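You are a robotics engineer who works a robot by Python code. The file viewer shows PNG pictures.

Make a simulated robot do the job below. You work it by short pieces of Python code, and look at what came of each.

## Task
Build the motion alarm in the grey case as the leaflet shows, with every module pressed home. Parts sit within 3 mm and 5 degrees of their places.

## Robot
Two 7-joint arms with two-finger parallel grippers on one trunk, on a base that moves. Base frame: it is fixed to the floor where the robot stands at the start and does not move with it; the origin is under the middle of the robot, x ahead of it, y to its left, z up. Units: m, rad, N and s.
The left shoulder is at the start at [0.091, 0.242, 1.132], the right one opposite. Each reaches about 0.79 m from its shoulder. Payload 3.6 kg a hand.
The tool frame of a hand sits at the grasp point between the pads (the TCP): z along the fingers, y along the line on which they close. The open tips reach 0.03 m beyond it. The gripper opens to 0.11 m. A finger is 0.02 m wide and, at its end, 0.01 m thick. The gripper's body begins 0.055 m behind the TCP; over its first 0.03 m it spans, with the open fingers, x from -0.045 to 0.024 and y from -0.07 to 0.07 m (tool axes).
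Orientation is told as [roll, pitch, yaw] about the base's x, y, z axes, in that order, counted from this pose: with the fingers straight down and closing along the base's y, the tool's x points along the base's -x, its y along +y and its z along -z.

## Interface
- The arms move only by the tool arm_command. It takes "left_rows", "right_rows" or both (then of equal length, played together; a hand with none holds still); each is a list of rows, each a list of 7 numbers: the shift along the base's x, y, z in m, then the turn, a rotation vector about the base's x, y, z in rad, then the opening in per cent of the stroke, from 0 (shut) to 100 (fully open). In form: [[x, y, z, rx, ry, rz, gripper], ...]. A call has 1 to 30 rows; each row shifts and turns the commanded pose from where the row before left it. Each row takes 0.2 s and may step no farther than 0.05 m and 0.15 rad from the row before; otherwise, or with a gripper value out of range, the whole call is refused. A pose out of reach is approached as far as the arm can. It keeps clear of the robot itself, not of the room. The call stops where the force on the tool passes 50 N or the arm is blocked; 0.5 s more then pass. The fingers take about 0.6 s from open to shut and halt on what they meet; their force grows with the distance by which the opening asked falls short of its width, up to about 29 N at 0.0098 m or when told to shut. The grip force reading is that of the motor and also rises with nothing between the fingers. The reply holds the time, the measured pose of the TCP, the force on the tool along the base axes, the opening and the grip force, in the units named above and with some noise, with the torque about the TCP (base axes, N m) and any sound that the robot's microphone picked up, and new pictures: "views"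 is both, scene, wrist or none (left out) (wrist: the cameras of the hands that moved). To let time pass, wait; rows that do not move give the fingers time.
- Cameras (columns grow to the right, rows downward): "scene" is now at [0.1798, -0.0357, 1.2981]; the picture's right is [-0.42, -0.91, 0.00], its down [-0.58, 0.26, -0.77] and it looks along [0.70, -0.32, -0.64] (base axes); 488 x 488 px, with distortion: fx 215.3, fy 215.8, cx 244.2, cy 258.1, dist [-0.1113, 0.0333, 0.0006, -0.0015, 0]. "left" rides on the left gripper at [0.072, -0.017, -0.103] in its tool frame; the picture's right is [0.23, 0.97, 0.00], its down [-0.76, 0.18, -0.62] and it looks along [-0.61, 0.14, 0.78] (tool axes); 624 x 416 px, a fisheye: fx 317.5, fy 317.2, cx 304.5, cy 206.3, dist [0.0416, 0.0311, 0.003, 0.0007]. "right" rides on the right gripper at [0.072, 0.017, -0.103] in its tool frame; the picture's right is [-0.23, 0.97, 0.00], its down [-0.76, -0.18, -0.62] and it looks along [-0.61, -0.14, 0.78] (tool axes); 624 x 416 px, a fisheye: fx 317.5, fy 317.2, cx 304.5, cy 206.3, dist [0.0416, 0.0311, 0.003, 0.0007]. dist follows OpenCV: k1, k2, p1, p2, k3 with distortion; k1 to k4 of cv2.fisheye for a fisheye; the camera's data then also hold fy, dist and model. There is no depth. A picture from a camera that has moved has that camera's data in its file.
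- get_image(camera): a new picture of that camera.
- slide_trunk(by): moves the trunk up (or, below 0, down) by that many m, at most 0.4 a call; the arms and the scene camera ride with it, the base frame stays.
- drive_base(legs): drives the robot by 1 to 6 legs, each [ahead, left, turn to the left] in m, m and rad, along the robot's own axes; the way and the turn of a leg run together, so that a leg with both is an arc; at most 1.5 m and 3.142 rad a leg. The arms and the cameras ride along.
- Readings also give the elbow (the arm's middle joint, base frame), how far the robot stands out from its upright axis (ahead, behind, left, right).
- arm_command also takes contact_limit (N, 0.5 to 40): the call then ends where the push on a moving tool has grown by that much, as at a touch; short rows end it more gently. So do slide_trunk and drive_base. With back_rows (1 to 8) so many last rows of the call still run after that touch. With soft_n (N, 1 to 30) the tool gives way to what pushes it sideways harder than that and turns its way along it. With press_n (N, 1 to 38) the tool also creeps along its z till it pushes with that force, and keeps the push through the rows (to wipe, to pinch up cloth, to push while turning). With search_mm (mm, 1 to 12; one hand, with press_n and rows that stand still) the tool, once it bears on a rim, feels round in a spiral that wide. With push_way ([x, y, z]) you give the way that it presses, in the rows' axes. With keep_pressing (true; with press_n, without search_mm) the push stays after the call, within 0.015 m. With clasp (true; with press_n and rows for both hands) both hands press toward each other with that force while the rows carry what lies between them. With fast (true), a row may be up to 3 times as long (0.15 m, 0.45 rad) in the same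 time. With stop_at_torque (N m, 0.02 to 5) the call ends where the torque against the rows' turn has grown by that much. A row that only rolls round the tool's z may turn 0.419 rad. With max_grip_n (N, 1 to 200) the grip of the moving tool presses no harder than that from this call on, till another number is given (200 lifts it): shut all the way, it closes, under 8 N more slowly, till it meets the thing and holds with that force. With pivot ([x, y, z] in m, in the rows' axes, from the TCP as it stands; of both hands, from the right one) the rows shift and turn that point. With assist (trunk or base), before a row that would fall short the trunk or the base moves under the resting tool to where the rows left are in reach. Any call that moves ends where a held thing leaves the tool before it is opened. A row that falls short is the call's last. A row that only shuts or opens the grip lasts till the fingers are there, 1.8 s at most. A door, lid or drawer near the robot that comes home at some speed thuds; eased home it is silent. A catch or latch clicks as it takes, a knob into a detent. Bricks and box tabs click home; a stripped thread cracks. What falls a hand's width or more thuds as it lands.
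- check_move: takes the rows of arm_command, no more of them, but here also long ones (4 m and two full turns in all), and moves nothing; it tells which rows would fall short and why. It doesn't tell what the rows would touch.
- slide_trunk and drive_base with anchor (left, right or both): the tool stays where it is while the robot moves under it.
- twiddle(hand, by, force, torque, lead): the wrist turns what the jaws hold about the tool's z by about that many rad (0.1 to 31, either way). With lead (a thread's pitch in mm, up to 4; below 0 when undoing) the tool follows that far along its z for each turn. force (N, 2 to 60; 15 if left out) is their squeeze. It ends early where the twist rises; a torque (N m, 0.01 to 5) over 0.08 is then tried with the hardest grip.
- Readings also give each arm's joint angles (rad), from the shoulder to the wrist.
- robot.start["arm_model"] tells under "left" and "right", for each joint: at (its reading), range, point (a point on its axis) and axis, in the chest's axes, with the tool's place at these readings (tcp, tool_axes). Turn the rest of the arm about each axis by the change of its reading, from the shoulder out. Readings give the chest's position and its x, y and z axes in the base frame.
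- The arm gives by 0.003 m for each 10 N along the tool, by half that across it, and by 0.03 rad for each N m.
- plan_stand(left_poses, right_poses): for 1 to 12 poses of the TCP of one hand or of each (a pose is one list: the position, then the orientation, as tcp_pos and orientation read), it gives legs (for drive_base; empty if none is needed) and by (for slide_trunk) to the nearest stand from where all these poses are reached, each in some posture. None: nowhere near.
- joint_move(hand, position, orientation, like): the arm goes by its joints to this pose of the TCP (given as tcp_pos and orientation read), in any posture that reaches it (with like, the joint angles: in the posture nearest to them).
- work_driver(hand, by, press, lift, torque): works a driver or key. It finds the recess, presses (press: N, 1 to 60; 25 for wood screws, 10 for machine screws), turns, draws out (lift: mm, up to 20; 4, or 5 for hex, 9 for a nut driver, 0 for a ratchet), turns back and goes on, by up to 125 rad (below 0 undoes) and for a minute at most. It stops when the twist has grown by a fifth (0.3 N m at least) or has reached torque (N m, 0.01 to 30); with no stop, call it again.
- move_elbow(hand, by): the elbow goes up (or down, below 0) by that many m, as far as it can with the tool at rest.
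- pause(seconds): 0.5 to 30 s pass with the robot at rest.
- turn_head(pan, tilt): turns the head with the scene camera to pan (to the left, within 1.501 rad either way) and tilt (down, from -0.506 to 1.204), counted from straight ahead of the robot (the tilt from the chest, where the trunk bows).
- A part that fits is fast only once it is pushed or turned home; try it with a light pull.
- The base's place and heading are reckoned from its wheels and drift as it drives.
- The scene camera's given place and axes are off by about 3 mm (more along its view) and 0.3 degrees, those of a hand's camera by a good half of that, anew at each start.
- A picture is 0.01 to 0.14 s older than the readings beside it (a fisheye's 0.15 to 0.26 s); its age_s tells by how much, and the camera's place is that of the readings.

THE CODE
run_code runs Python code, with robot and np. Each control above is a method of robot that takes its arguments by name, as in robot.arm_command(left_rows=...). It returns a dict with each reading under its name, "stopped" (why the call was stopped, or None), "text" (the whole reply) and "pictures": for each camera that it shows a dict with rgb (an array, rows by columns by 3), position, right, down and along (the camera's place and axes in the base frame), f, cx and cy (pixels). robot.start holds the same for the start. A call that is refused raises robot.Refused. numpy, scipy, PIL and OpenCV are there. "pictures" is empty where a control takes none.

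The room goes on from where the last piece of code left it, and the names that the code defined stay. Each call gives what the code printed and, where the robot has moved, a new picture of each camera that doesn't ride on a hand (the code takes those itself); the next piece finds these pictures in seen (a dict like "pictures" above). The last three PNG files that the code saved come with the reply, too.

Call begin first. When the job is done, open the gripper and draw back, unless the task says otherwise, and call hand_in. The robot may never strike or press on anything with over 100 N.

Request:
begin()

```text
The code runs in /workdir/runs/start0.
time: 0.0
left_tcp_pos: [0.348, -0.0139, 1.1483]
left_orientation: [0.0, 0.002, 0.0]
left_wrist_force: [0.4, -0.2, -0.1]
left_wrist_torque: [-0.02, 0.01, -0.01]
left_gripper_width: 0.11
left_finger_force: 0.0
left_joint angles: [2.403, 0.201, -1.525, 1.81, -1.552, 1.929, -2.138]
left_elbow: [0.3387, 0.2745, 1.3171]
right_tcp_pos: [0.3357, -0.4611, 1.1482]
right_orientation: [-0.002, -0.002, 0.001]
right_wrist_force: [-0.1, -0.3, -0.1]
right_wrist_torque: [-0.02, 0.0, 0.02]
right_gripper_width: 0.1099
right_finger_force: 0.1
right_joint angles: [0.585, 2.218, -0.169, 1.943, 2.861, -1.948, 0.829]
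right_elbow: [0.048, -0.4944, 1.3131]
trunk travel left (down, up): [-0.248, 0.515]
robot x, y, heading: [-0.0024, 0.0014, 0.004]
stands out: [0.42, 0.27, 0.325, 0.565]
chest position: [0.0702, 0.0004, 1.1353]
chest axes: [[0.9802, 0.0, -0.198], [0.0, 1.0, 0.0002], [0.198, -0.0002, 0.9802]]
head pan, tilt: [-0.428, 0.691]
at 0 s; pictures: scene
```

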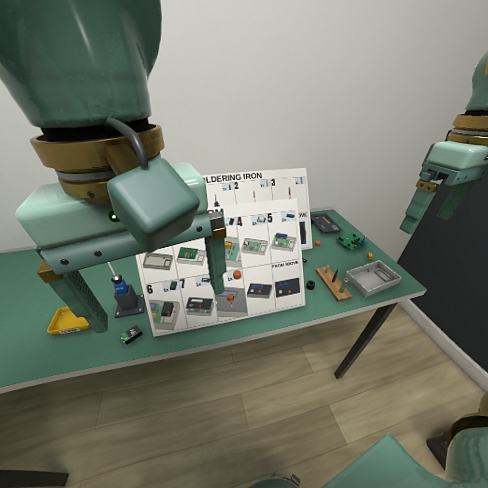

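```python
from PIL import Image
import cv2, json
print(robot.start.keys())
print(robot.start['arm_model'])
def save(p,name,scale=1):
    im=Image.fromarray(p['rgb'])
    if scale!=1: im=im.resize((int(im.width*scale),int(im.height*scale)),Image.LANCZOS)
    im.save(name)
for c in ['scene','left','right']:
    r=robot.get_image(camera=c)
    p=r['pictures'][c]
    print(c,{k:v for k,v in p.items() if k!='rgb'})
    save(p,c+'.png',2)
```

```text
dict_keys(['stopped', 'text', 'time', 'left_tcp_pos', 'left_orientation', 'left_wrist_force', 'left_wrist_torque', 'left_gripper_width', 'left_finger_force', 'left_joint angles', 'left_elbow', 'right_tcp_pos', 'right_orientation', 'right_wrist_force', 'right_wrist_torque', 'right_gripper_width', 'right_finger_force', 'right_joint angles', 'right_elbow', 'trunk travel left (down, up)', 'robot x, y, heading', 'stands out', 'chest position', 'chest axes', 'head pan, tilt', 'pictures', 'arm_model'])
{'left': {'at': [2.40402, 0.20054, -1.52559, 1.80938, -1.55107, 1.92911, -2.13873], 'range': [[-1.15192, 2.96706], [-0.40143, 2.56563], [-2.56563, 2.56563], [0.03491, 2.51327], [-2.86234, 2.86234], [-2.86234, 2.86234], [-3.00197, 3.00197]], 'point': [[0.0194, 0.1739, 0.0002], [0.0195, 0.2419, 0.0001], [0.0811, 0.2606, 0.068], [0.2279, 0.2756, 0.2317], [0.2419, 0.1825, 0.2536], [0.2305, -0.013, 0.2539], [0.2413, -0.013, 0.2]], 'axis': [[0.0, -1.0, 0.0002], [-0.7404, 0.0002, 0.6722], [-0.6587, -0.1993, -0.7255], [0.7457, -0.0445, -0.6648], [0.0583, 0.9983, -0.0015], [0.6165, 0.466, 0.6347], [-0.198, 0.0002, 0.9802]], 'slides': [False, False, False, False, False, False, False], 'tcp': [0.2681, -0.0131, 0.0677], 'tool_axes': [[-0.9802, 0.0, -0.198], [0.0, 1.0, -0.0002], [0.198, -0.0002, -0.9802]]}, 'right': {'at': [0.58399, 2.21779, -0.16895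, 1.94168, 2.8599, -1.94849, 0.82938], 'range': [[-1.15192, 2.96706], [-0.40143, 2.56563], [-2.56563, 2.56563], [0.03491, 2.51327], [-2.86234, 2.86234], [-2.86234, 2.86234], [-3.00197, 3.00197]], 'point': [[0.0194, -0.1735, 0.0002], [0.0194, -0.2415, 0.0002], [-0.0117, -0.3162, 0.0473], [-0.0582, -0.4934, 0.1697], [0.0303, -0.4982, 0.2083], [0.2175, -0.46, 0.2514], [0.2284, -0.4601, 0.1975]], 'axis': [[0.0, -1.0, 0.0002], [-0.834, -0.0001, -0.5517], [-0.3326, -0.7978, 0.5029], [-0.2937, 0.5943, 0.7487], [0.9558, 0.1948, 0.2203], [0.7259, -0.5848, -0.3621], [0.1987, -0.0019, -0.9801]], 'slides': [False, False, False, False, False, False, False], 'tcp': [0.2553, -0.4604, 0.0652], 'tool_axes': [[-0.9801, -0.0016, -0.1987], [-0.0012, 1.0, -0.0021], [0.1987, -0.0019, -0.9801]]}}
scene {'position': array([ 0.1798, -0.0357,  1.2981]), 'right': array([-0.4154, -0.9096,  0.    ]), 'down': array([-0.5801,  0.2649, -0.7702]), 'along': array([ 0.7006, -0.32  , -0.6378]), 'f': 215.3, 'cx': 244.2, 'cy': 258.1, 'fy': 215.8, 'dist': array([-0.1113,  0.0333,  0.0006, -0.0015,  0.    ]), 'model': 'radial', 'age_s': 0.032}
left {'position': array([ 0.276 , -0.0299,  1.2522]), 'right': array([-2.283e-01,  9.736e-01,  1.000e-04]), 'down': array([0.7618, 0.1786, 0.6227]), 'along': array([ 0.6063,  0.1422, -0.7824]), 'f': 317.5, 'cx': 304.5, 'cy': 206.3, 'fy': 317.2, 'dist': array([0.0416, 0.0311, 0.003 , 0.0007]), 'model': 'fisheye', 'age_s': 0.177}
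right {'position': array([ 0.2642, -0.4439,  1.2513]), 'right': array([ 0.2248,  0.9744, -0.0011]), 'down': array([ 0.7614, -0.175 ,  0.6242]), 'along': array([ 0.608 , -0.1411, -0.7813]), 'f': 317.5, 'cx': 304.5, 'cy': 206.3, 'fy': 317.2, 'dist': array([0.0416, 0.0311, 0.003 , 0.0007]), 'model': 'fisheye', 'age_s': 0.229}
at 0 s; pictures: scene.png, left.png, right.png
```

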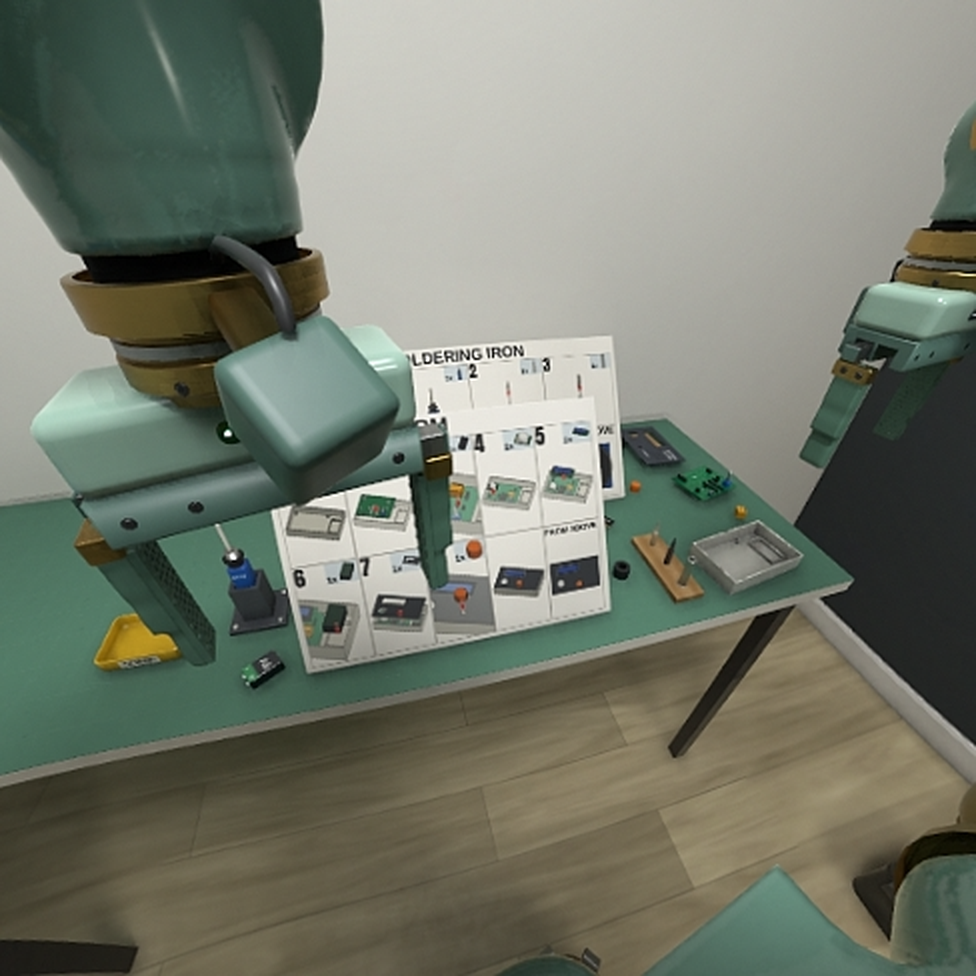

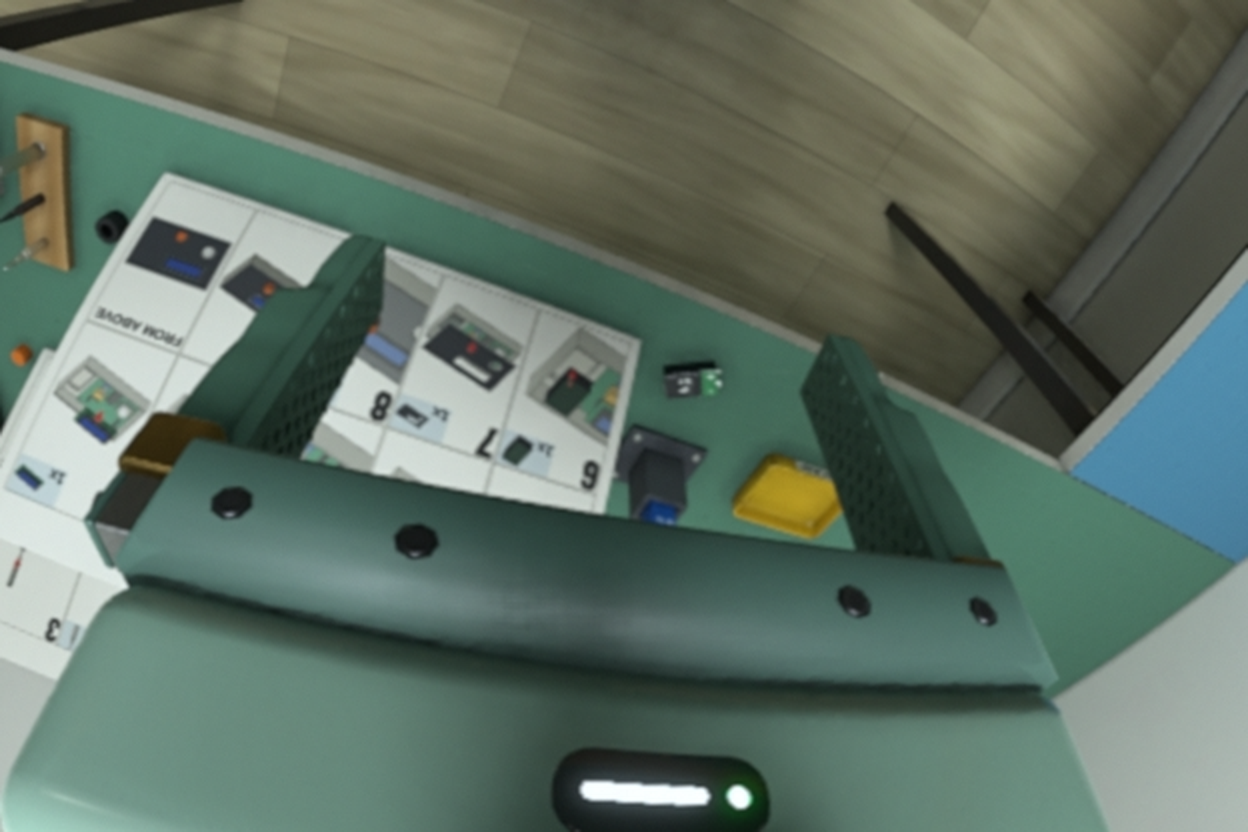

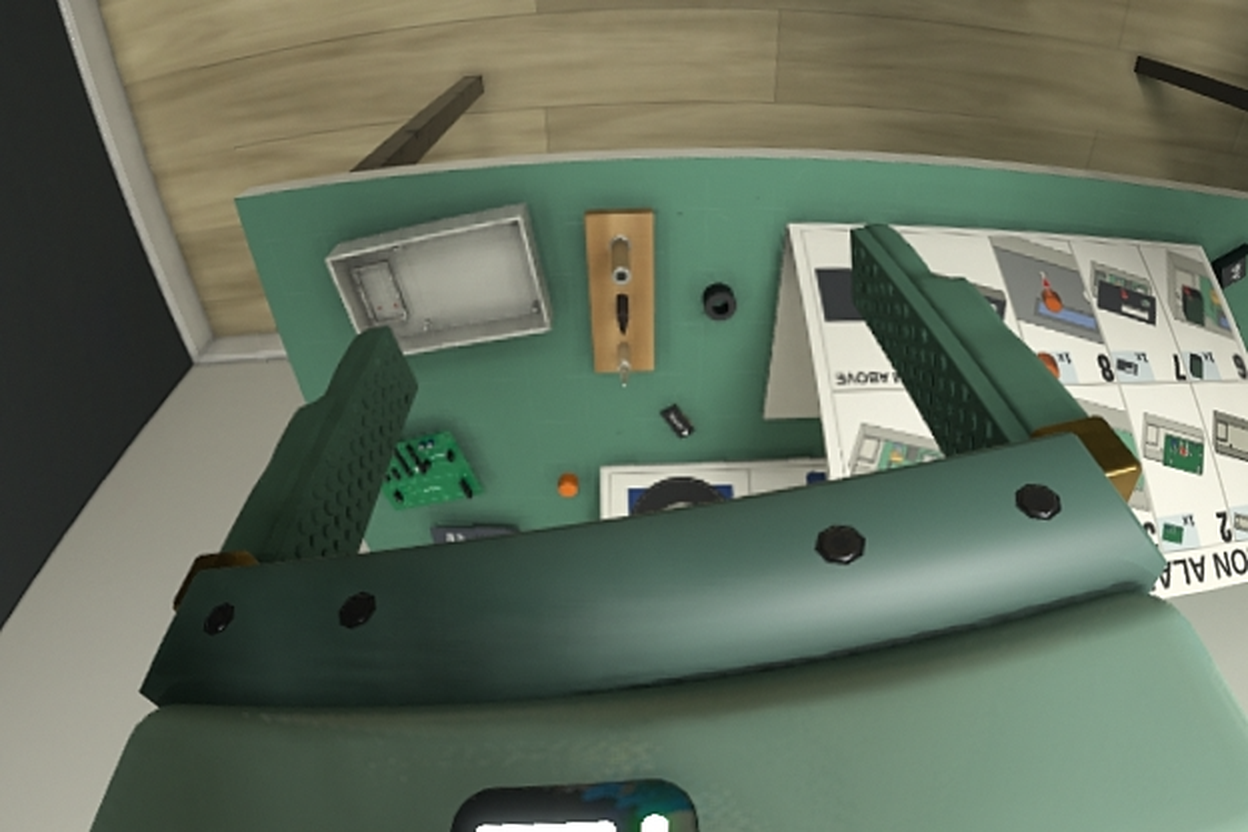

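```python
from scipy.spatial.transform import Rotation as Rot
import pickle
def ray(p,uv):
    uv=np.array(uv,float).reshape(-1,1,2)
    K=np.array([[p['f'],0,p['cx']],[0,p['fy'],p['cy']],[0,0,1]])
    if p['model']=='fisheye':
        x=(uv[:,0,0]-p['cx'])/p['f']; y=(uv[:,0,1]-p['cy'])/p['fy']
        td=np.hypot(x,y); t=td.copy(); k=p['dist']
        for _ in range(20):
            g=t*(1+k[0]*t**2+k[1]*t**4+k[2]*t**6+k[3]*t**8)-td
            dg=1+3*k[0]*t**2+5*k[1]*t**4+7*k[2]*t**6+9*k[3]*t**8
            t-=g/dg
        s=np.sin(t)/np.maximum(td,1e-9)
        d=np.stack([x*s,y*s,np.cos(t)],1)
    else:
        n=cv2.undistortPointsIter(uv,K,np.array(p['dist']),None,None,(3,100,1e-9))[:,0]
        d=np.c_[n,np.ones(len(n))]
    R=np.stack([p['right'],p['down'],p['along']],1)
    d=d@R.T
    d/=np.linalg.norm(d,axis=1,keepdims=True)
    return d if len(d)>1 else d[0]
def proj(p,X):
    X=np.array(X,float); sh=X.shape[:-1]; X=X.reshape(-1,3)
    R=np.stack([p['right'],p['down'],p['along']],1)
    c=(X-p['position'])@R; k=p['dist']
    if p['model']=='fisheye':
        r=np.hypot(c[:,0],c[:,1]); t=np.arctan2(r,c[:,2])
        td=t*(1+k[0]*t**2+k[1]*t**4+k[2]*t**6+k[3]*t**8)
        x=c[:,0]/np.maximum(r,1e-12)*td; y=c[:,1]/np.maximum(r,1e-12)*td
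    else:
        z=np.maximum(c[:,2],1e-6); a=c[:,0]/z; b=c[:,1]/z; r2=a*a+b*b
        q=1+k[0]*r2+k[1]*r2**2+k[4]*r2**3
        x=a*q+2*k[2]*a*b+k[3]*(r2+2*a*a); y=b*q+k[2]*(r2+2*b*b)+2*k[3]*a*b
    return np.stack([x*p['f']+p['cx'],y*p['fy']+p['cy']],1).reshape(sh+(2,))
def onz(p,uv,z):
    d=ray(p,uv); d2=np.atleast_2d(d)
    X=p['position']+d2*((z-p['position'][2])/d2[:,2:3])
    return X if d.ndim>1 else X[0]
def tri(obs):
    A=np.zeros((3,3)); b=np.zeros(3)
    for p,uv in obs:
        d=ray(p,uv); M=np.eye(3)-np.outer(d,d); A+=M; b+=M@p['position']
    X=np.linalg.solve(A,b)
    return X,[np.round(proj(p,X)-uv,1) for p,uv in obs]
np.set_printoptions(precision=4,suppress=True)
P={}
for c in ['scene','left','right']:
    P[c+'0']=robot.get_image(camera=c)['pictures'][c]
S,L,R_=P['scene0'],P['left0'],P['right0']
h=lambda u,v:np.array([u/2-.25,v/2-.25])
print('table corner',tri([(S,h(852,582)),(R_,h(237,199))]))
print('leaflet br',tri([(S,h(611,610)),(R_,h(790,225)),(L,h(166,174))]))
print('leaflet bl',tri([(S,h(308,673)),(R_,h(1201,246)),(L,h(640,340))]))
print('orange',tri([(S,h(635,487)),(R_,h(568,486)),(L,h(21,355))]))
print('black',tri([(S,h(621,570)),(R_,h(719,301)),(L,h(111,226))]))
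```

```text
table corner (array([ 0.3348, -0.7754,  0.7874]), [array([-0.8, -0.5]), array([-0.9, -1.4])])
leaflet br (array([ 0.4616, -0.3518,  0.8065]), [array([-2. , -0.9]), array([-0.8, -1.2]), array([-1.7, -1.9])])
leaflet bl (array([0.5363, 0.057 , 0.8083]), [array([-0.7, -1.5]), array([-0.4, -0.7]), array([ 0.1, -1.7])])
orange (array([ 0.6889, -0.5855,  0.8051]), [array([-0.8, -0.5]), array([-0.4, -1.4]), array([-0.7, -0.2])])
black (array([ 0.5156, -0.4141,  0.8087]), [array([-1. , -0.5]), array([-0.5, -0.7]), array([-0.8, -1. ])])
at 0 s; pictures: none, as the robot has not moved
```

```python
R0=np.diag([-1.,1,-1])
def Rof(o): return Rot.from_euler('xyz',o).as_matrix()@R0
def oof(R): return Rot.from_matrix(R@R0).as_euler('xyz')
ST={'r':robot.start}
grip={'left':100,'right':100}
def upd(r):
    if 'left_tcp_pos' in r or 'right_tcp_pos' in r:
        ST['r']={**ST['r'],**r}
    return r
def pose(hand):
    r=ST['r']; return np.array(r[hand+'_tcp_pos']),Rof(r[hand+'_orientation'])
def brief(r,hand):
    f=lambda k:r.get(hand+'_'+k)
    print(hand,'t',r.get('time'),'pos',f('tcp_pos'),'ori',f('orientation'),'F',f('wrist_force'),'T',f('wrist_torque'),'w',f('gripper_width'),'ff',f('finger_force'),'STOP' if r['stopped'] else '',r['stopped'] or '')
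    std=('time','left_','right_','trunk travel','robot x','stands out','chest ','head pan')
    for l in r['text'].split('\n'):
        if l.strip() and not l.startswith(std): print('   >',l)
def mkrows(hand,pos=None,R=None,g=None,step=0.03,rstep=0.1,n=None):
    p0,Rc=pose(hand)
    dp=np.zeros(3) if pos is None else np.array(pos,float)-p0
    rv=np.zeros(3) if R is None else Rot.from_matrix(R@Rc.T).as_rotvec()
    if n is None: n=max(1,int(np.ceil(max(np.linalg.norm(dp)/step,np.linalg.norm(rv)/rstep))))
    if g is None: g=grip[hand]
    return [list(map(float,np.r_[dp/n,rv/n,g])) for _ in range(n)]
def cmd(hand,rows,quiet=False,**kw):
    grip[hand]=rows[-1][6]
    r=upd(robot.arm_command(**{hand+'_rows':[list(map(float,x)) for x in rows]},**kw))
    if not quiet or r['stopped']: brief(r,hand)
    return r
def move(hand,pos=None,R=None,g=None,step=0.03,rstep=0.1,quiet=False,**kw):
    rows=mkrows(hand,pos,R,g,step,rstep)
    while rows:
        r=cmd(hand,rows[:30],quiet=quiet or len(rows)>30,**kw); rows=rows[30:]
        if r['stopped']: break
    return r
def check(hand,pos,R):
    rows=mkrows(hand,pos,R,step=0.1,rstep=0.3)
    r=robot.check_move(**{hand+'_rows':rows}); print(r['text'])
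def snap(cam,name=None,wait=True):
    if wait: upd(robot.pause(seconds=0.5))
    p=robot.get_image(camera=cam)['pictures'][cam]
    if name: P[name]=p
    return p
def ortho(p,x0,x1,y0,y1,z,res=0.001,gridstep=None):
    # picture with +x up, +y left
    xs=np.arange(x1,x0,-res); ys=np.arange(y1,y0,-res)
    X=np.stack(np.meshgrid(xs,ys,indexing='ij'),-1)
    X=np.concatenate([X,np.full(X.shape[:2]+(1,),z)],-1)
    uv=proj(p,X).astype(np.float32)
    im=cv2.remap(p['rgb'],uv[...,0],uv[...,1],cv2.INTER_CUBIC)
    if gridstep:
        im=im.copy()
        for x in np.arange(np.ceil(x0/gridstep)*gridstep,x1,gridstep):
            v=int(round((x1-x)/res)); cv2.line(im,(0,v),(12,v),(255,255,0),1); cv2.putText(im,'%.3f'%x,(14,v+4),0,0.4,(255,255,0),1)
            for y in np.arange(np.ceil(y0/gridstep)*gridstep,y1,gridstep):
                u=int(round((y1-y)/res)); cv2.drawMarker(im,(u,v),(255,255,0),cv2.MARKER_CROSS,5,1)
        for y in np.arange(np.ceil(y0/gridstep)*gridstep,y1,gridstep):
            u=int(round((y1-y)/res)); cv2.line(im,(u,0),(u,12),(255,255,0),1); cv2.putText(im,'%.3f'%y,(u-22,24),0,0.4,(255,255,0),1)
    return im
def sv(im,name): Image.fromarray(im).save(name)
def virt(p,target,fov=0.8,size=(1000,800),up=(0,0,1)):
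    a=np.array(target,float)-p['position']; a/=np.linalg.norm(a)
    r=np.cross(a,up); r/=np.linalg.norm(r); d=np.cross(a,r)
    f=size[0]/2/np.tan(fov/2)
    u,v=np.meshgrid(np.arange(size[0])-size[0]/2,np.arange(size[1])-size[1]/2)
    X=p['position']+a+u[...,None]/f*r+v[...,None]/f*d
    uv=proj(p,X).astype(np.float32)
    return cv2.remap(p['rgb'],uv[...,0],uv[...,1],cv2.INTER_CUBIC)
check('left',[0.33,0.30,1.15],Rof([0,0,0]))
r=move('left',[0.33,0.30,1.15],Rof([0,0,0]),step=0.04)
r=upd(robot.turn_head(pan=-0.35,tilt=0.65)); print(r['text'])
p=snap('scene','s1'); save(p,'scene.png',2)
sv(virt(p,[0.56,-0.16,0.9],fov=1.2,size=(1200,900)),'v.png')
sv(ortho(R_,0.25,0.95,-0.9,-0.1,0.80,0.0008,0.05),'o.png')
```

```text
every row is in reach
left t 2.1 pos [0.33, 0.302, 1.1492] ori [-0.005, 0.001, 0.002] F [0.7, 0.0, 0.3] T [0.02, -0.02, 0.01] w 0.11 ff 0.2  
   > left joints allow a turn about the tool's z of: [0.0, -6.109]
time: 3.1
left_tcp_pos: [0.3301, 0.3016, 1.1495]
left_orientation: [-0.002, 0.001, 0.0]
left_wrist_force: [-0.1, 0.4, -0.7]
left_wrist_torque: [0.01, -0.03, -0.02]
left_gripper_width: 0.11
left_finger_force: 0.1
left_joint angles: [2.663, 1.216, -1.773, 2.208, -1.855, 2.423, -3.002]
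left_elbow: [0.1804, 0.5248, 1.2323]
right_tcp_pos: [0.3355, -0.4609, 1.1485]
right_orientation: [-0.002, -0.002, 0.001]
right_wrist_force: [0.7, -0.1, 0.2]
right_wrist_torque: [-0.04, -0.01, -0.02]
right_gripper_width: 0.1099
right_finger_force: 0.1
right_joint angles: [0.585, 2.218, -0.169, 1.943, 2.861, -1.95, 0.829]
right_elbow: [0.0494, -0.4927, 1.3151]
trunk travel left (down, up): [-0.248, 0.515]
robot x, y, heading: [-0.0024, 0.0014, 0.004]
stands out: [0.394, 0.27, 0.592, 0.565]
chest position: [0.0702, 0.0005, 1.1353]
chest axes: [[0.9802, 0.0, -0.1979], [0.0, 1.0, 0.0001], [0.1979, -0.0001, 0.9802]]
head pan, tilt: [-0.353, 0.651]
at 4 s; pictures: scene, scene.png, v.png, o.png
```

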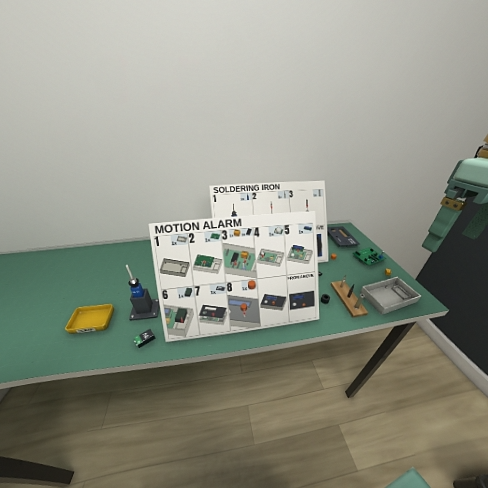

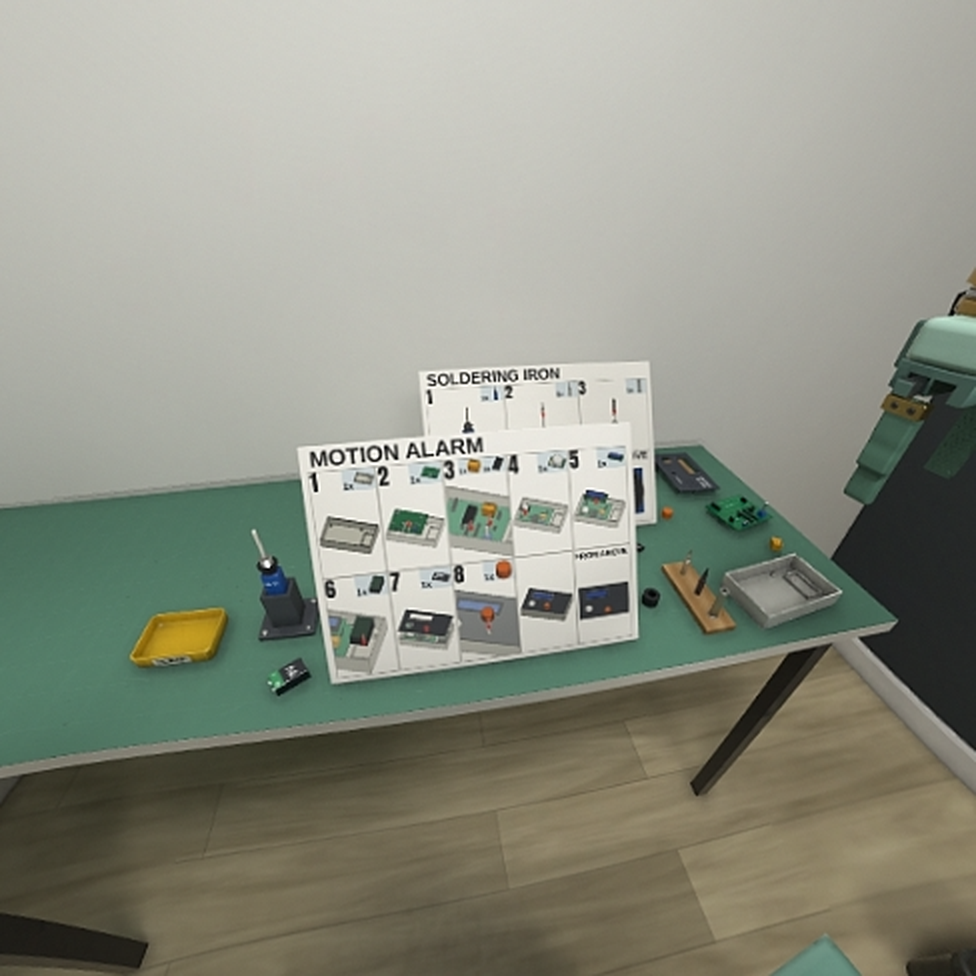

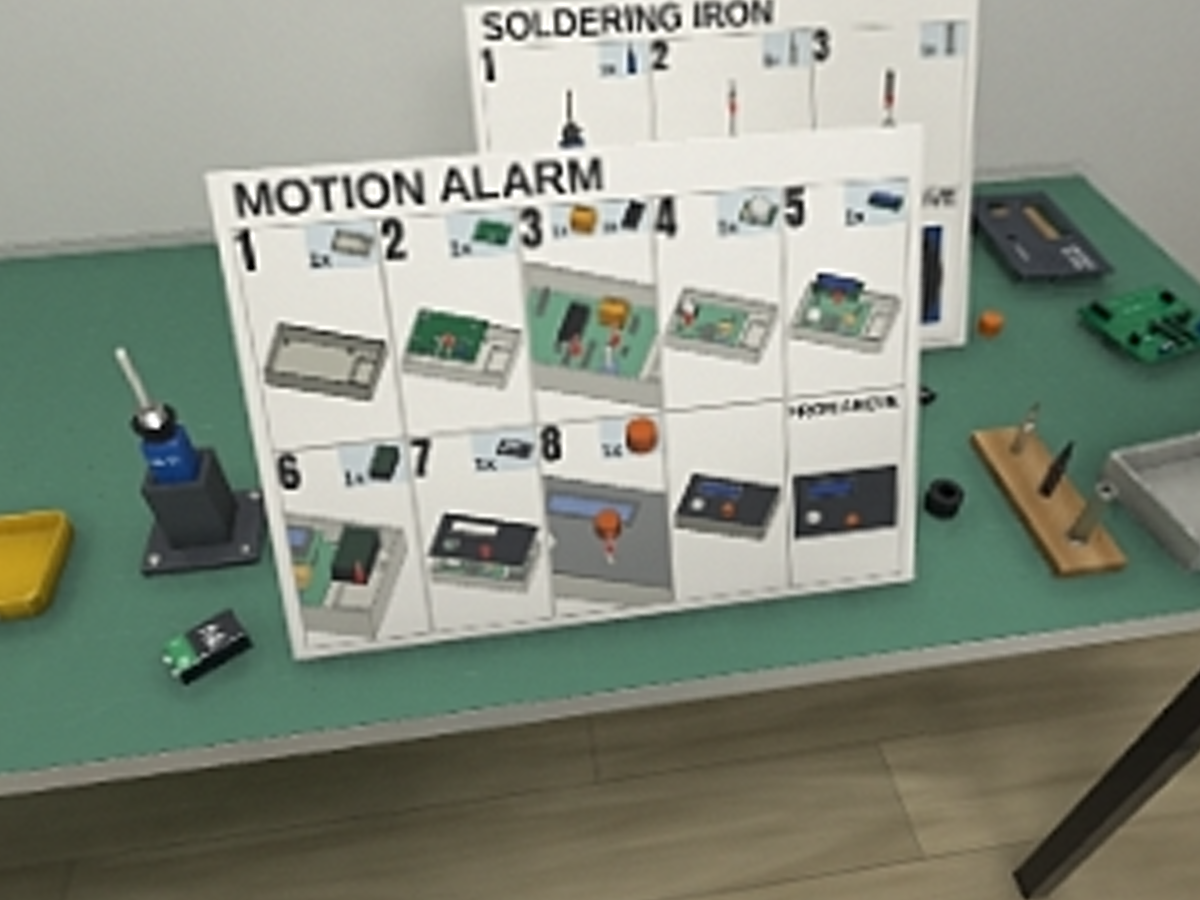

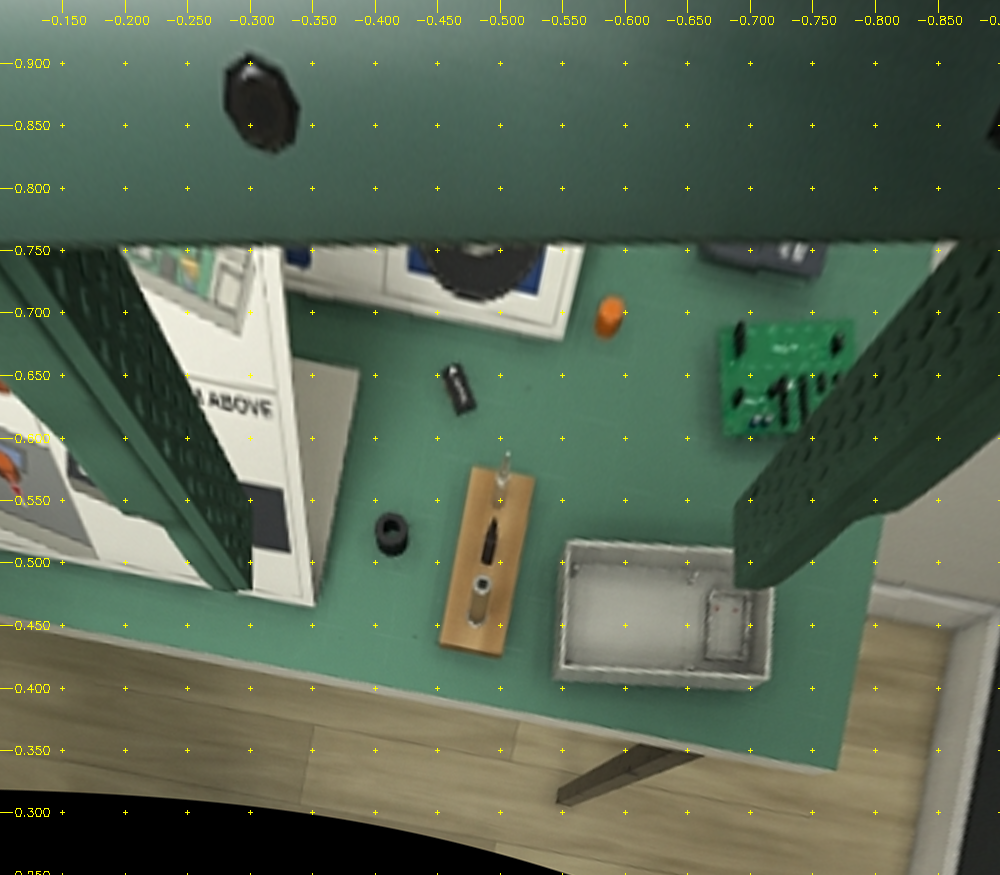

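```python
br=np.array([0.4616,-0.3518,0.8065]); bl=np.array([0.5363,0.057,0.8083])
e=(bl-br); W=np.linalg.norm(e); e/=W
p=P['s1']
def onplane(p,uv,X0,n):
    d=ray(p,uv); return p['position']+d*np.dot(X0-p['position'],n)/np.dot(d,n)
print(onplane(p,h(632,423),br,e), onplane(p,h(297,448),bl,e))
print(tri([(S,h(593,398)),(p,h(632,423))]))
print(onz(p,h(637,638),0.803),onz(p,h(331,684),0.803))
# camera in tool
CAM={'right':dict(pos=np.array([0.072,0.017,-0.103]),along=np.array([-0.61,-0.14,0.78])),'left':dict(pos=np.array([0.072,-0.017,-0.103]),along=np.array([-0.61,0.14,0.78]))}
for hand,pp in (('right',R_),('left',L)):
    t=np.array(robot.start[hand+'_tcp_pos']); Rt=Rof(robot.start[hand+'_orientation'])
    print(Rt.T@(pp['position']-t),Rt.T@pp['along'])
```

```text
[ 0.5947 -0.3773  1.0678] [0.68   0.0296 1.0643]
(array([ 0.4632, -0.266 ,  1.1416]), [array([ 0.2, -0.5]), array([-0.2,  0.5])])
[ 0.4596 -0.3555  0.803 ] [0.5344 0.0581 0.803 ]
[ 0.0713  0.0171 -0.1033] [-0.6063 -0.1401  0.7828]
[ 0.0722 -0.016  -0.1038] [-0.6079  0.1422  0.7812]
at 4 s; pictures: none, as the robot has not moved
```

```python
br=np.array([0.4606,-0.3535,0.805]); bl=np.array([0.5353,0.0575,0.805])
e=(bl-br); W=np.linalg.norm(e); e/=W
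tr=np.array([0.5947,-0.3773,1.0678]); tl=np.array([0.68,0.0296,1.0643])
up=((tr-br)+(tl-bl))/2; up-=e*np.dot(up,e); Hh=np.linalg.norm(up); up/=Hh
nrm=np.cross(-e,up); print(W,Hh,up,nrm)
def leaf(a,b): return bl-e*a+up*b
def leafrect(p,a0,a1,b0,b1,res=0.0002):
    a,b=np.meshgrid(np.arange(a0,a1,res),np.arange(b1,b0,-res))
    X=bl-e*a[...,None]+up*b[...,None]
    uv=proj(p,X).astype(np.float32)
    return cv2.remap(p['rgb'],uv[...,0],uv[...,1],cv2.INTER_CUBIC)
Rl=Rof([0,-0.65,-0.18])
vd=Rl@np.array([-0.39,-0.12,0.92]); vd/=np.linalg.norm(vd); print(vd)
def lookpose(T,dist=0.21): return T-vd*dist-Rl@CAM['right']['pos']
cols=[0.05+0.08*i for i in range(5)]
for b in (0.195,0.065):
    for a in (cols[0],cols[4]):
        t=lookpose(leaf(a,b)); print(t, 'tip clearance',[round(float(np.dot(t+Rl@np.array([-0.01,s*0.065,0.03])-bl,nrm)),3) for s in (-1,1)], 'body',np.dot(t+Rl@np.array([-0.045,0,-0.055])-bl,nrm))
        check('right',t,Rl)
```

```text
0.4177332761463946 0.2970646890083752 [ 0.4696 -0.0853  0.8788] [-0.8646  0.1571  0.4773]
[ 0.8264 -0.2716 -0.4932]
[0.559  0.0105 1.0415] tip clearance [0.054, 0.053] body 0.11662758882727836
right hand would fall short: row 5, 6 (row 5: joint 2 at its end (1 is at the shoulder); short by 0.058 m and 0.07 rad; another posture of the arm reaches the last pose; with assist the robot looks for a place from which the rows are in reach)
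[ 0.5018 -0.3043  1.0415] tip clearance [0.054, 0.053] body 0.11662758882727835
every row is in reach
[0.498  0.0216 0.9273] tip clearance [0.054, 0.053] body 0.11662758882727821
right hand would fall short: row 5, 6 (row 5: joint 1, 2 at its end (1 is at the shoulder); short by 0.064 m and 0.07 rad; another posture of the arm reaches the last pose; with assist the robot looks for a place from which the rows are in reach)
[ 0.4408 -0.2932  0.9273] tip clearance [0.054, 0.053] body 0.11662758882727818
every row is in reach
at 4 s; pictures: scene
```

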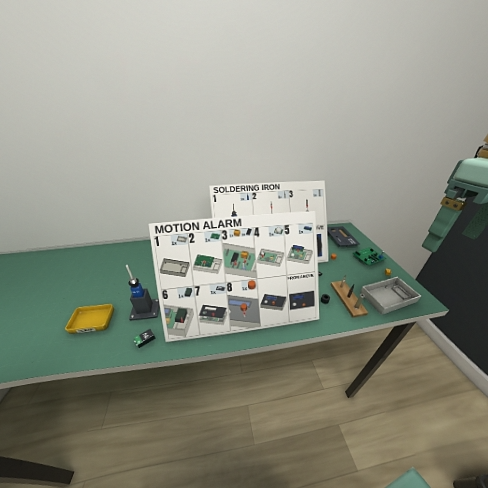

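```python
t=lookpose(leaf(cols[4],0.2),0.195)
move('right',t+nrm*0.08,Rl,quiet=True)
ims=[]
for i in (4,3,2,1):
    t=lookpose(leaf(cols[i],0.2),0.195)
    r=move('right',t,Rl)
    if r['stopped']: break
    p=snap('right','top%d'%i)
    ims.append(leafrect(p,cols[i]-0.055,cols[i]+0.055,0.125,0.275,0.00018))
save(p,'raw.png',2)
sv(np.hstack(ims[1::-1]),'a.png'); sv(np.hstack(ims[:1:-1]),'b.png')
```

```text
right t 6.9 pos [0.5168, -0.3088, 1.0393] ori [-0.003, -0.65, -0.183] F [-0.6, -0.4, 0.8] T [-0.02, -0.02, 0.01] w 0.1099 ff 0.0  
   > right joints allow a turn about the tool's z of: [1.222, -4.712]
right t 8.6 pos [0.5308, -0.2302, 1.0374] ori [-0.003, -0.647, -0.174] F [-0.8, -0.2, -0.1] T [-0.01, 0.01, 0.0] w 0.1099 ff 0.1  
   > right joints allow a turn about the tool's z of: [1.047, -4.887]
right t 10.3 pos [0.5448, -0.1522, 1.0385] ori [0.0, -0.653, -0.179] F [0.2, -1.1, 0.2] T [0.0, -0.03, -0.01] w 0.1099 ff 0.1  
   > right joints allow a turn about the tool's z of: [0.873, -5.061]
right t 12.1 pos [0.5485, -0.1299, 1.0403] ori [0.0, -0.653, -0.182] F [-0.4, 0.3, 0.6] T [0.01, 0.01, -0.01] w 0.1099 ff 0.0  
   > right hand out of reach, approached as far as the arm can: row 1 (row 1: joint 1, 2 at its end (1 is at the shoulder); short by 0.004 m and 0.0 rad)
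   > right joints allow a turn about the tool's z of: [0.698, -5.236]
at 13 s; pictures: scene, raw.png, a.png, b.png
```

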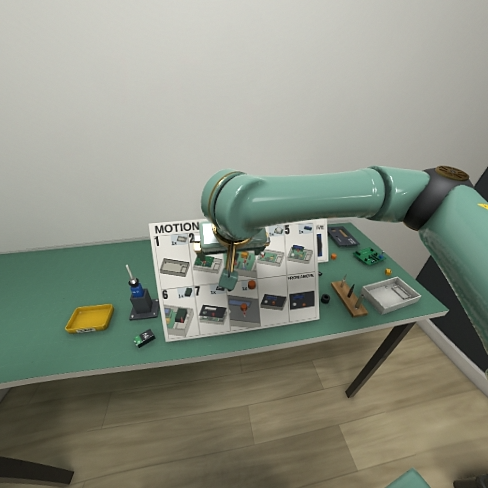

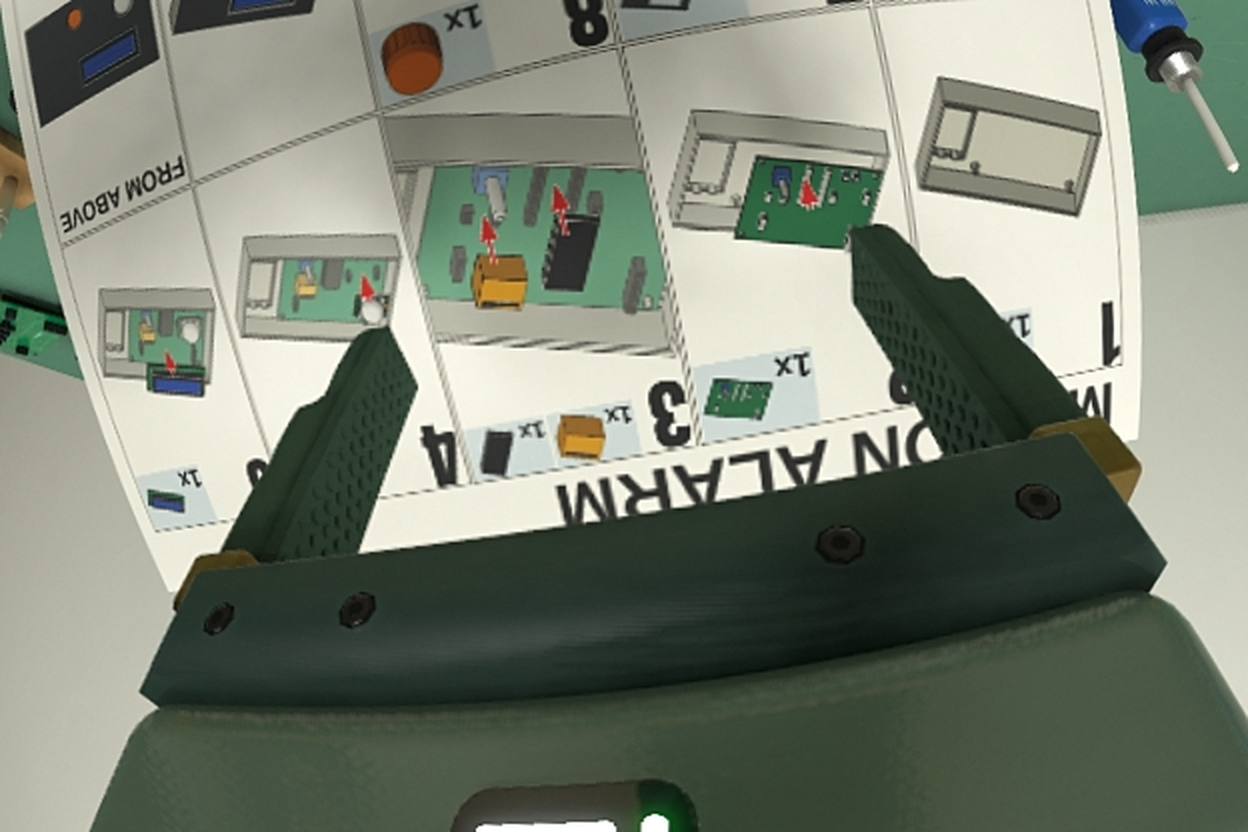

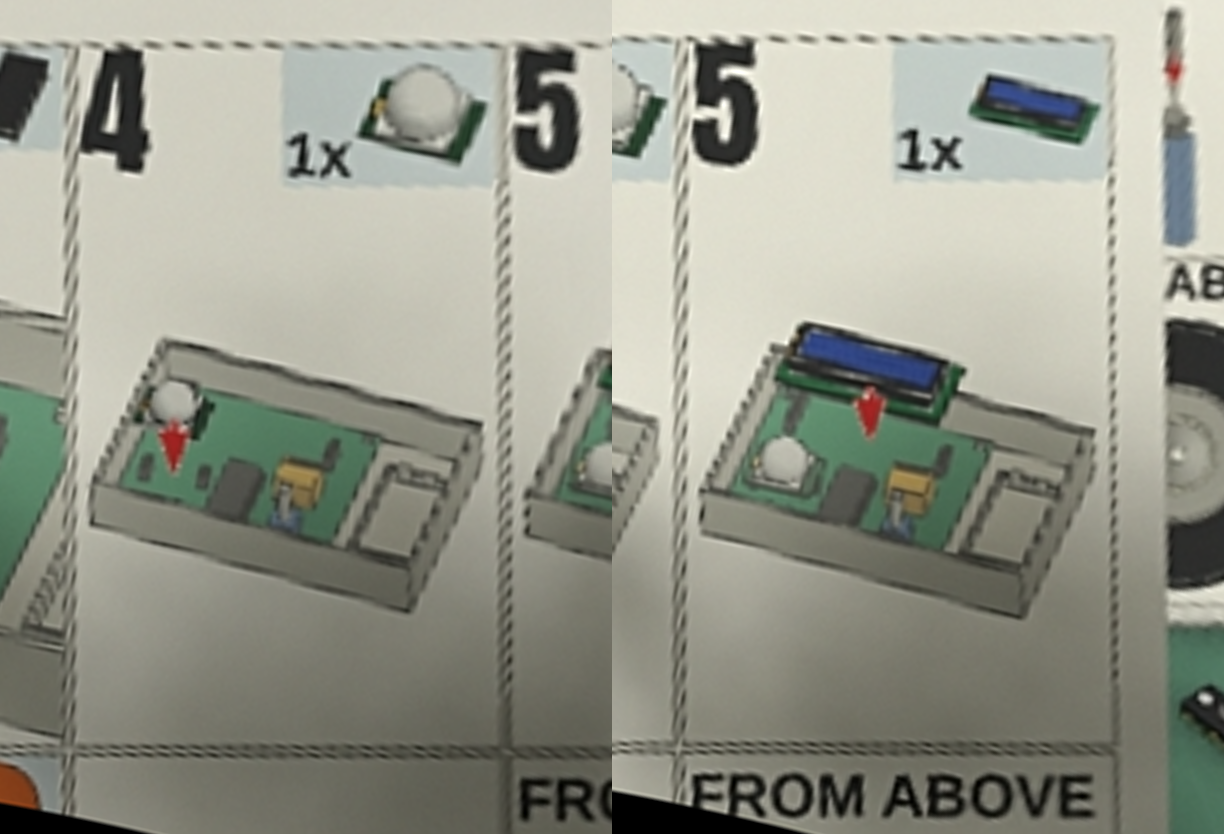

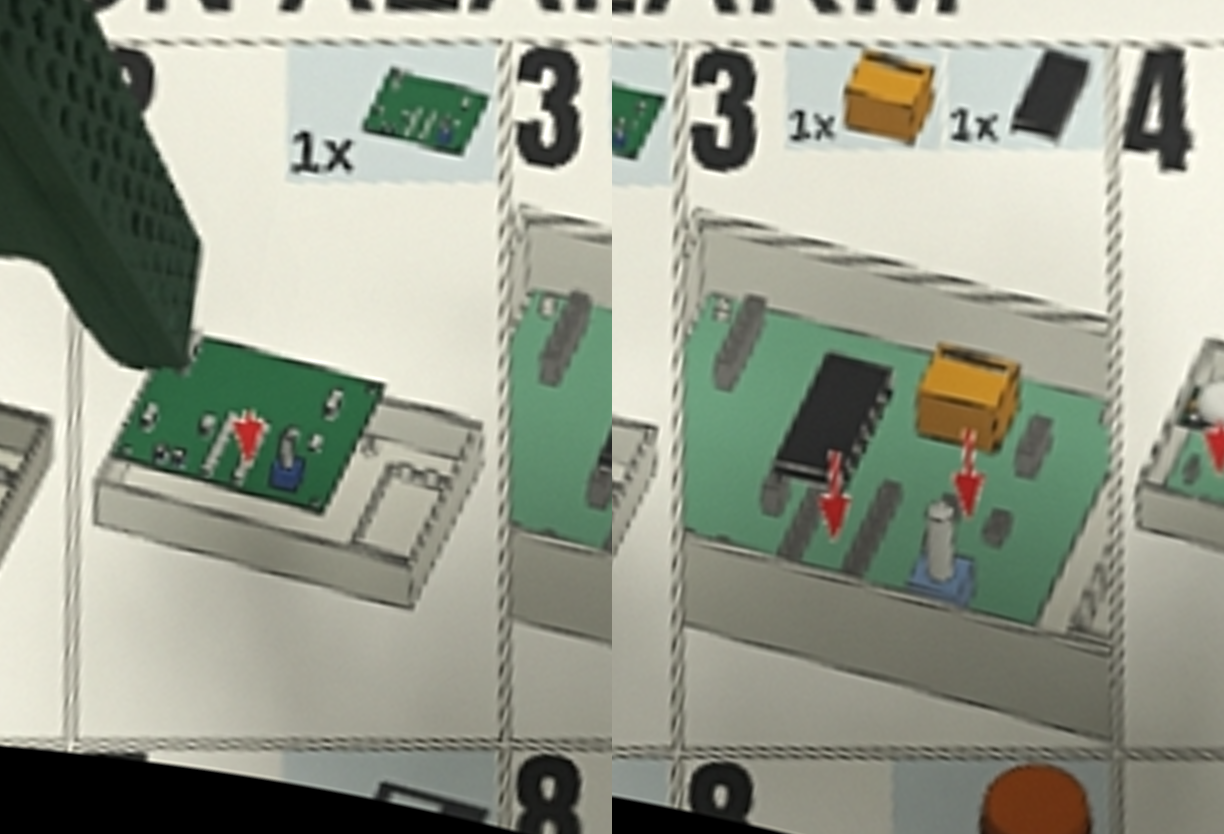

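```python
sv(leafrect(P['top1'],0.0,0.14,0.13,0.27,0.00018),'c.png')
ims=[]
for i,a in ((2,0.2),(3,cols[3]),(4,cols[4])):
    t=lookpose(leaf(a,0.075),0.195)
    r=move('right',t,Rl)
    if r['stopped']: break
    p=snap('right','bot%d'%i)
    ims.append(leafrect(p,cols[i]-0.045,cols[i]+0.045,0.0,0.145,0.00018))
sv(np.hstack(ims),'a.png')
sv(leafrect(P['bot2'],0.0,0.18,0.0,0.145,0.00018),'b.png')
```

```text
right t 13.8 pos [0.5008, -0.131, 0.9514] ori [0.002, -0.655, -0.179] F [0.5, -0.7, 0.1] T [0.01, 0.02, 0.01] w 0.1099 ff 0.0  
   > right hand out of reach, approached as far as the arm can: row 5 (row 5: joint 1, 2 at its end (1 is at the shoulder); short by 0.026 m and 0.0 rad)
   > right joints allow a turn about the tool's z of: [0.524, -5.411]
right t 15.8 pos [0.4723, -0.2198, 0.9286] ori [0.008, -0.649, -0.189] F [-0.1, -0.2, 0.5] T [0.01, 0.05, -0.01] w 0.1099 ff 0.0  
   > right joints allow a turn about the tool's z of: [0.698, -5.411]
right t 17.3 pos [0.4558, -0.2989, 0.928] ori [0.007, -0.648, -0.177] F [0.8, -0.4, -0.1] T [0.02, -0.02, 0.02] w 0.1099 ff 0.1  
   > right joints allow a turn about the tool's z of: [0.873, -5.411]
at 18 s; pictures: scene, c.png, a.png, b.png
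```

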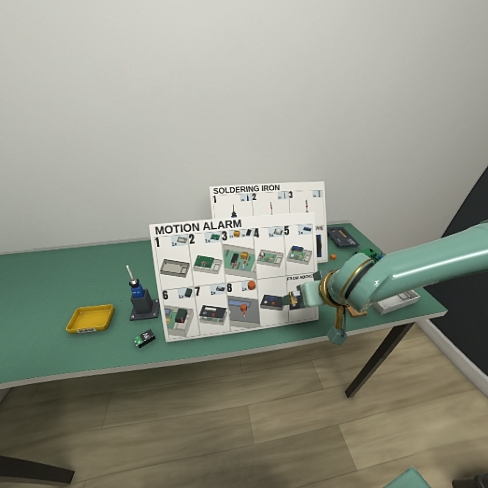

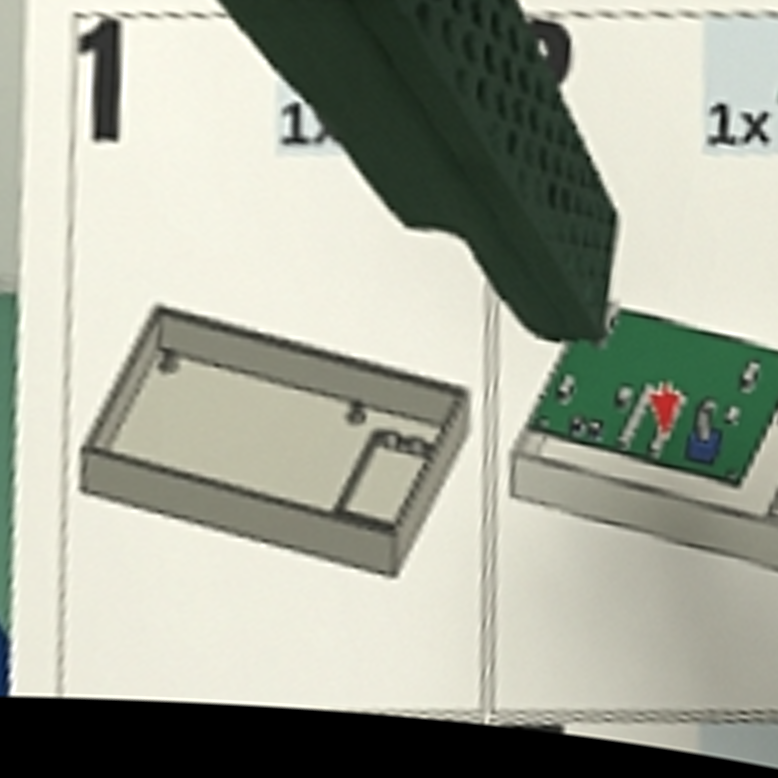

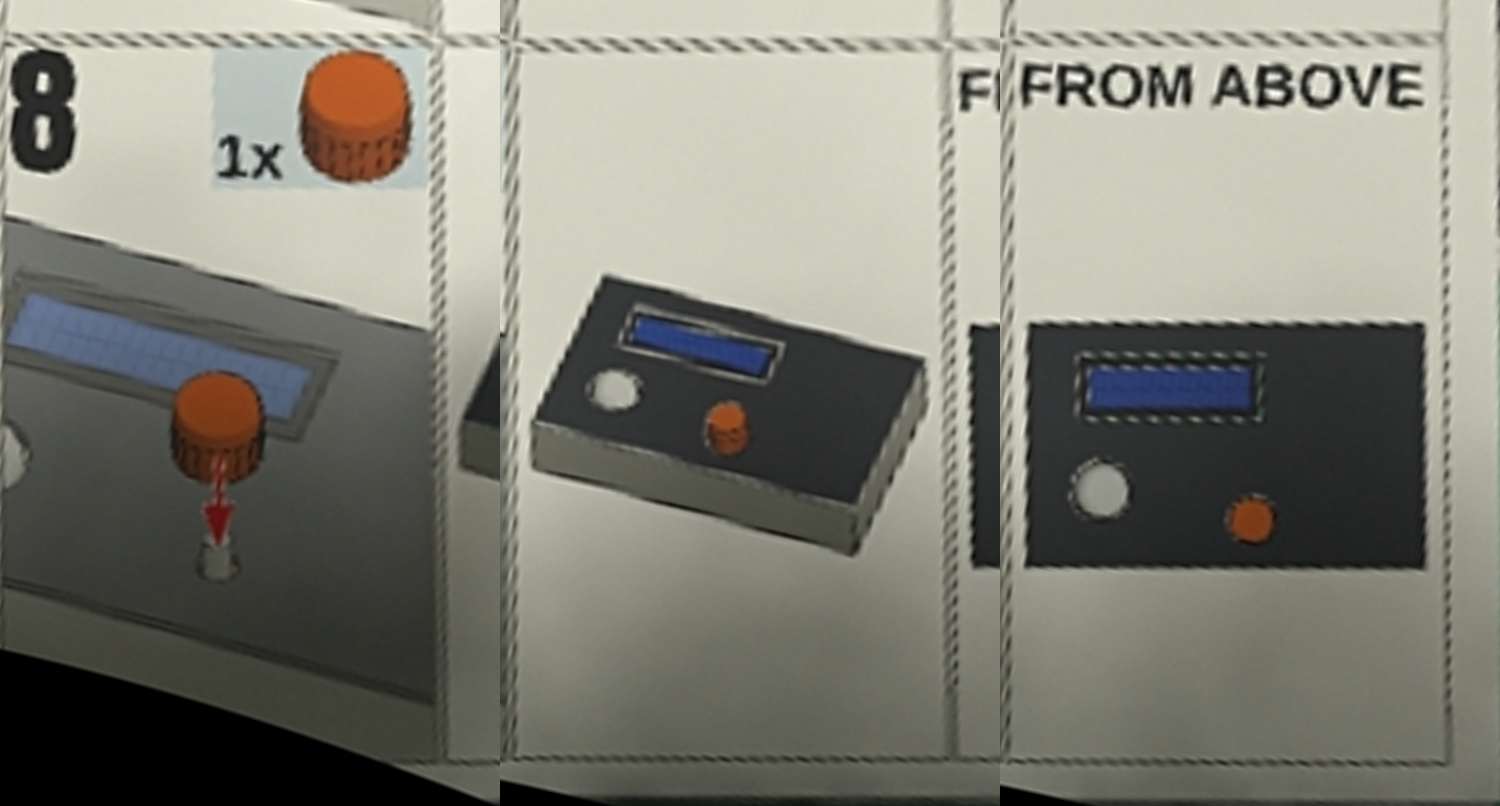

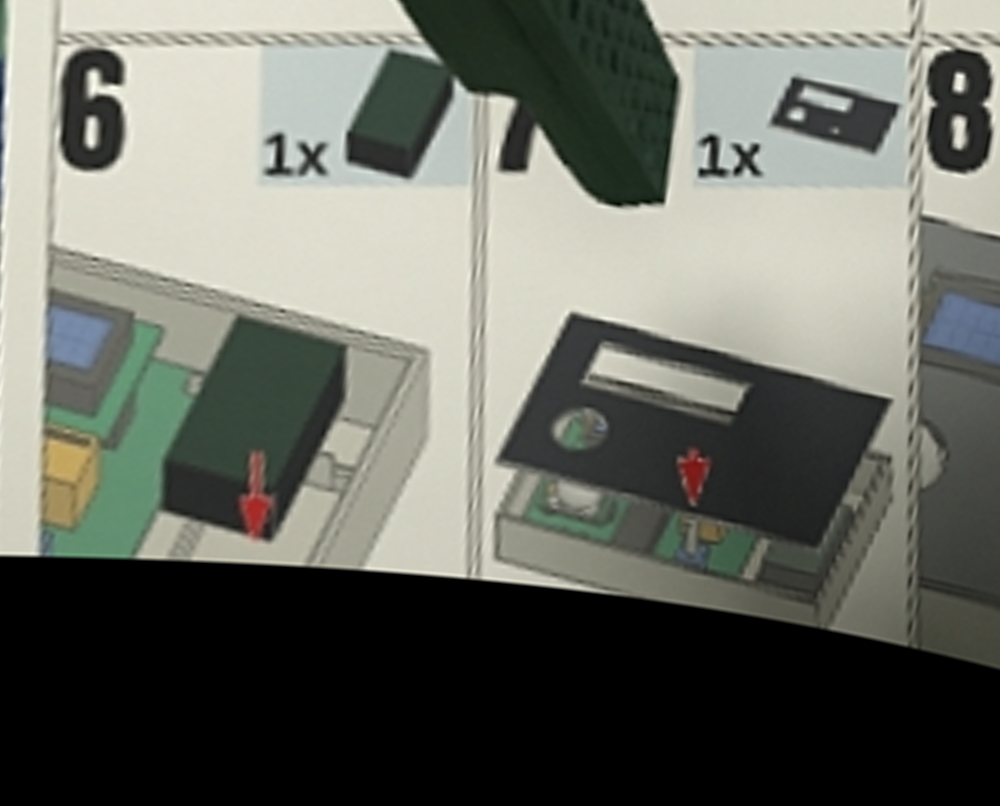

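```python
p0,_=pose('right')
move('right',p0+nrm*0.08+[0,0,0.05],quiet=True)
move('right',[0.42,-0.45,1.15],Rof([0,-0.2,0]),quiet=True)
r=move('right',[0.60,-0.60,1.12],Rof([0,0.0,0]))
p=snap('right','sv1'); save(p,'raw.png',2)
sv(ortho(p,0.35,1.05,-0.95,-0.25,0.80,0.0007,0.05),'o.png')
```

```text
right t 22.8 pos [0.5663, -0.5736, 1.1264] ori [-0.001, -0.036, 0.003] F [-0.3, -0.5, 1.1] T [-0.01, 0.02, -0.01] w 0.1099 ff 0.1  
   > right hand out of reach, approached as far as the arm can: row 7 (row 7: the arm is stretched; short by 0.014 m and 0.017 rad)
   > right joints allow a turn about the tool's z of: [2.618, -3.316]
at 23 s; pictures: scene, raw.png, o.png
```

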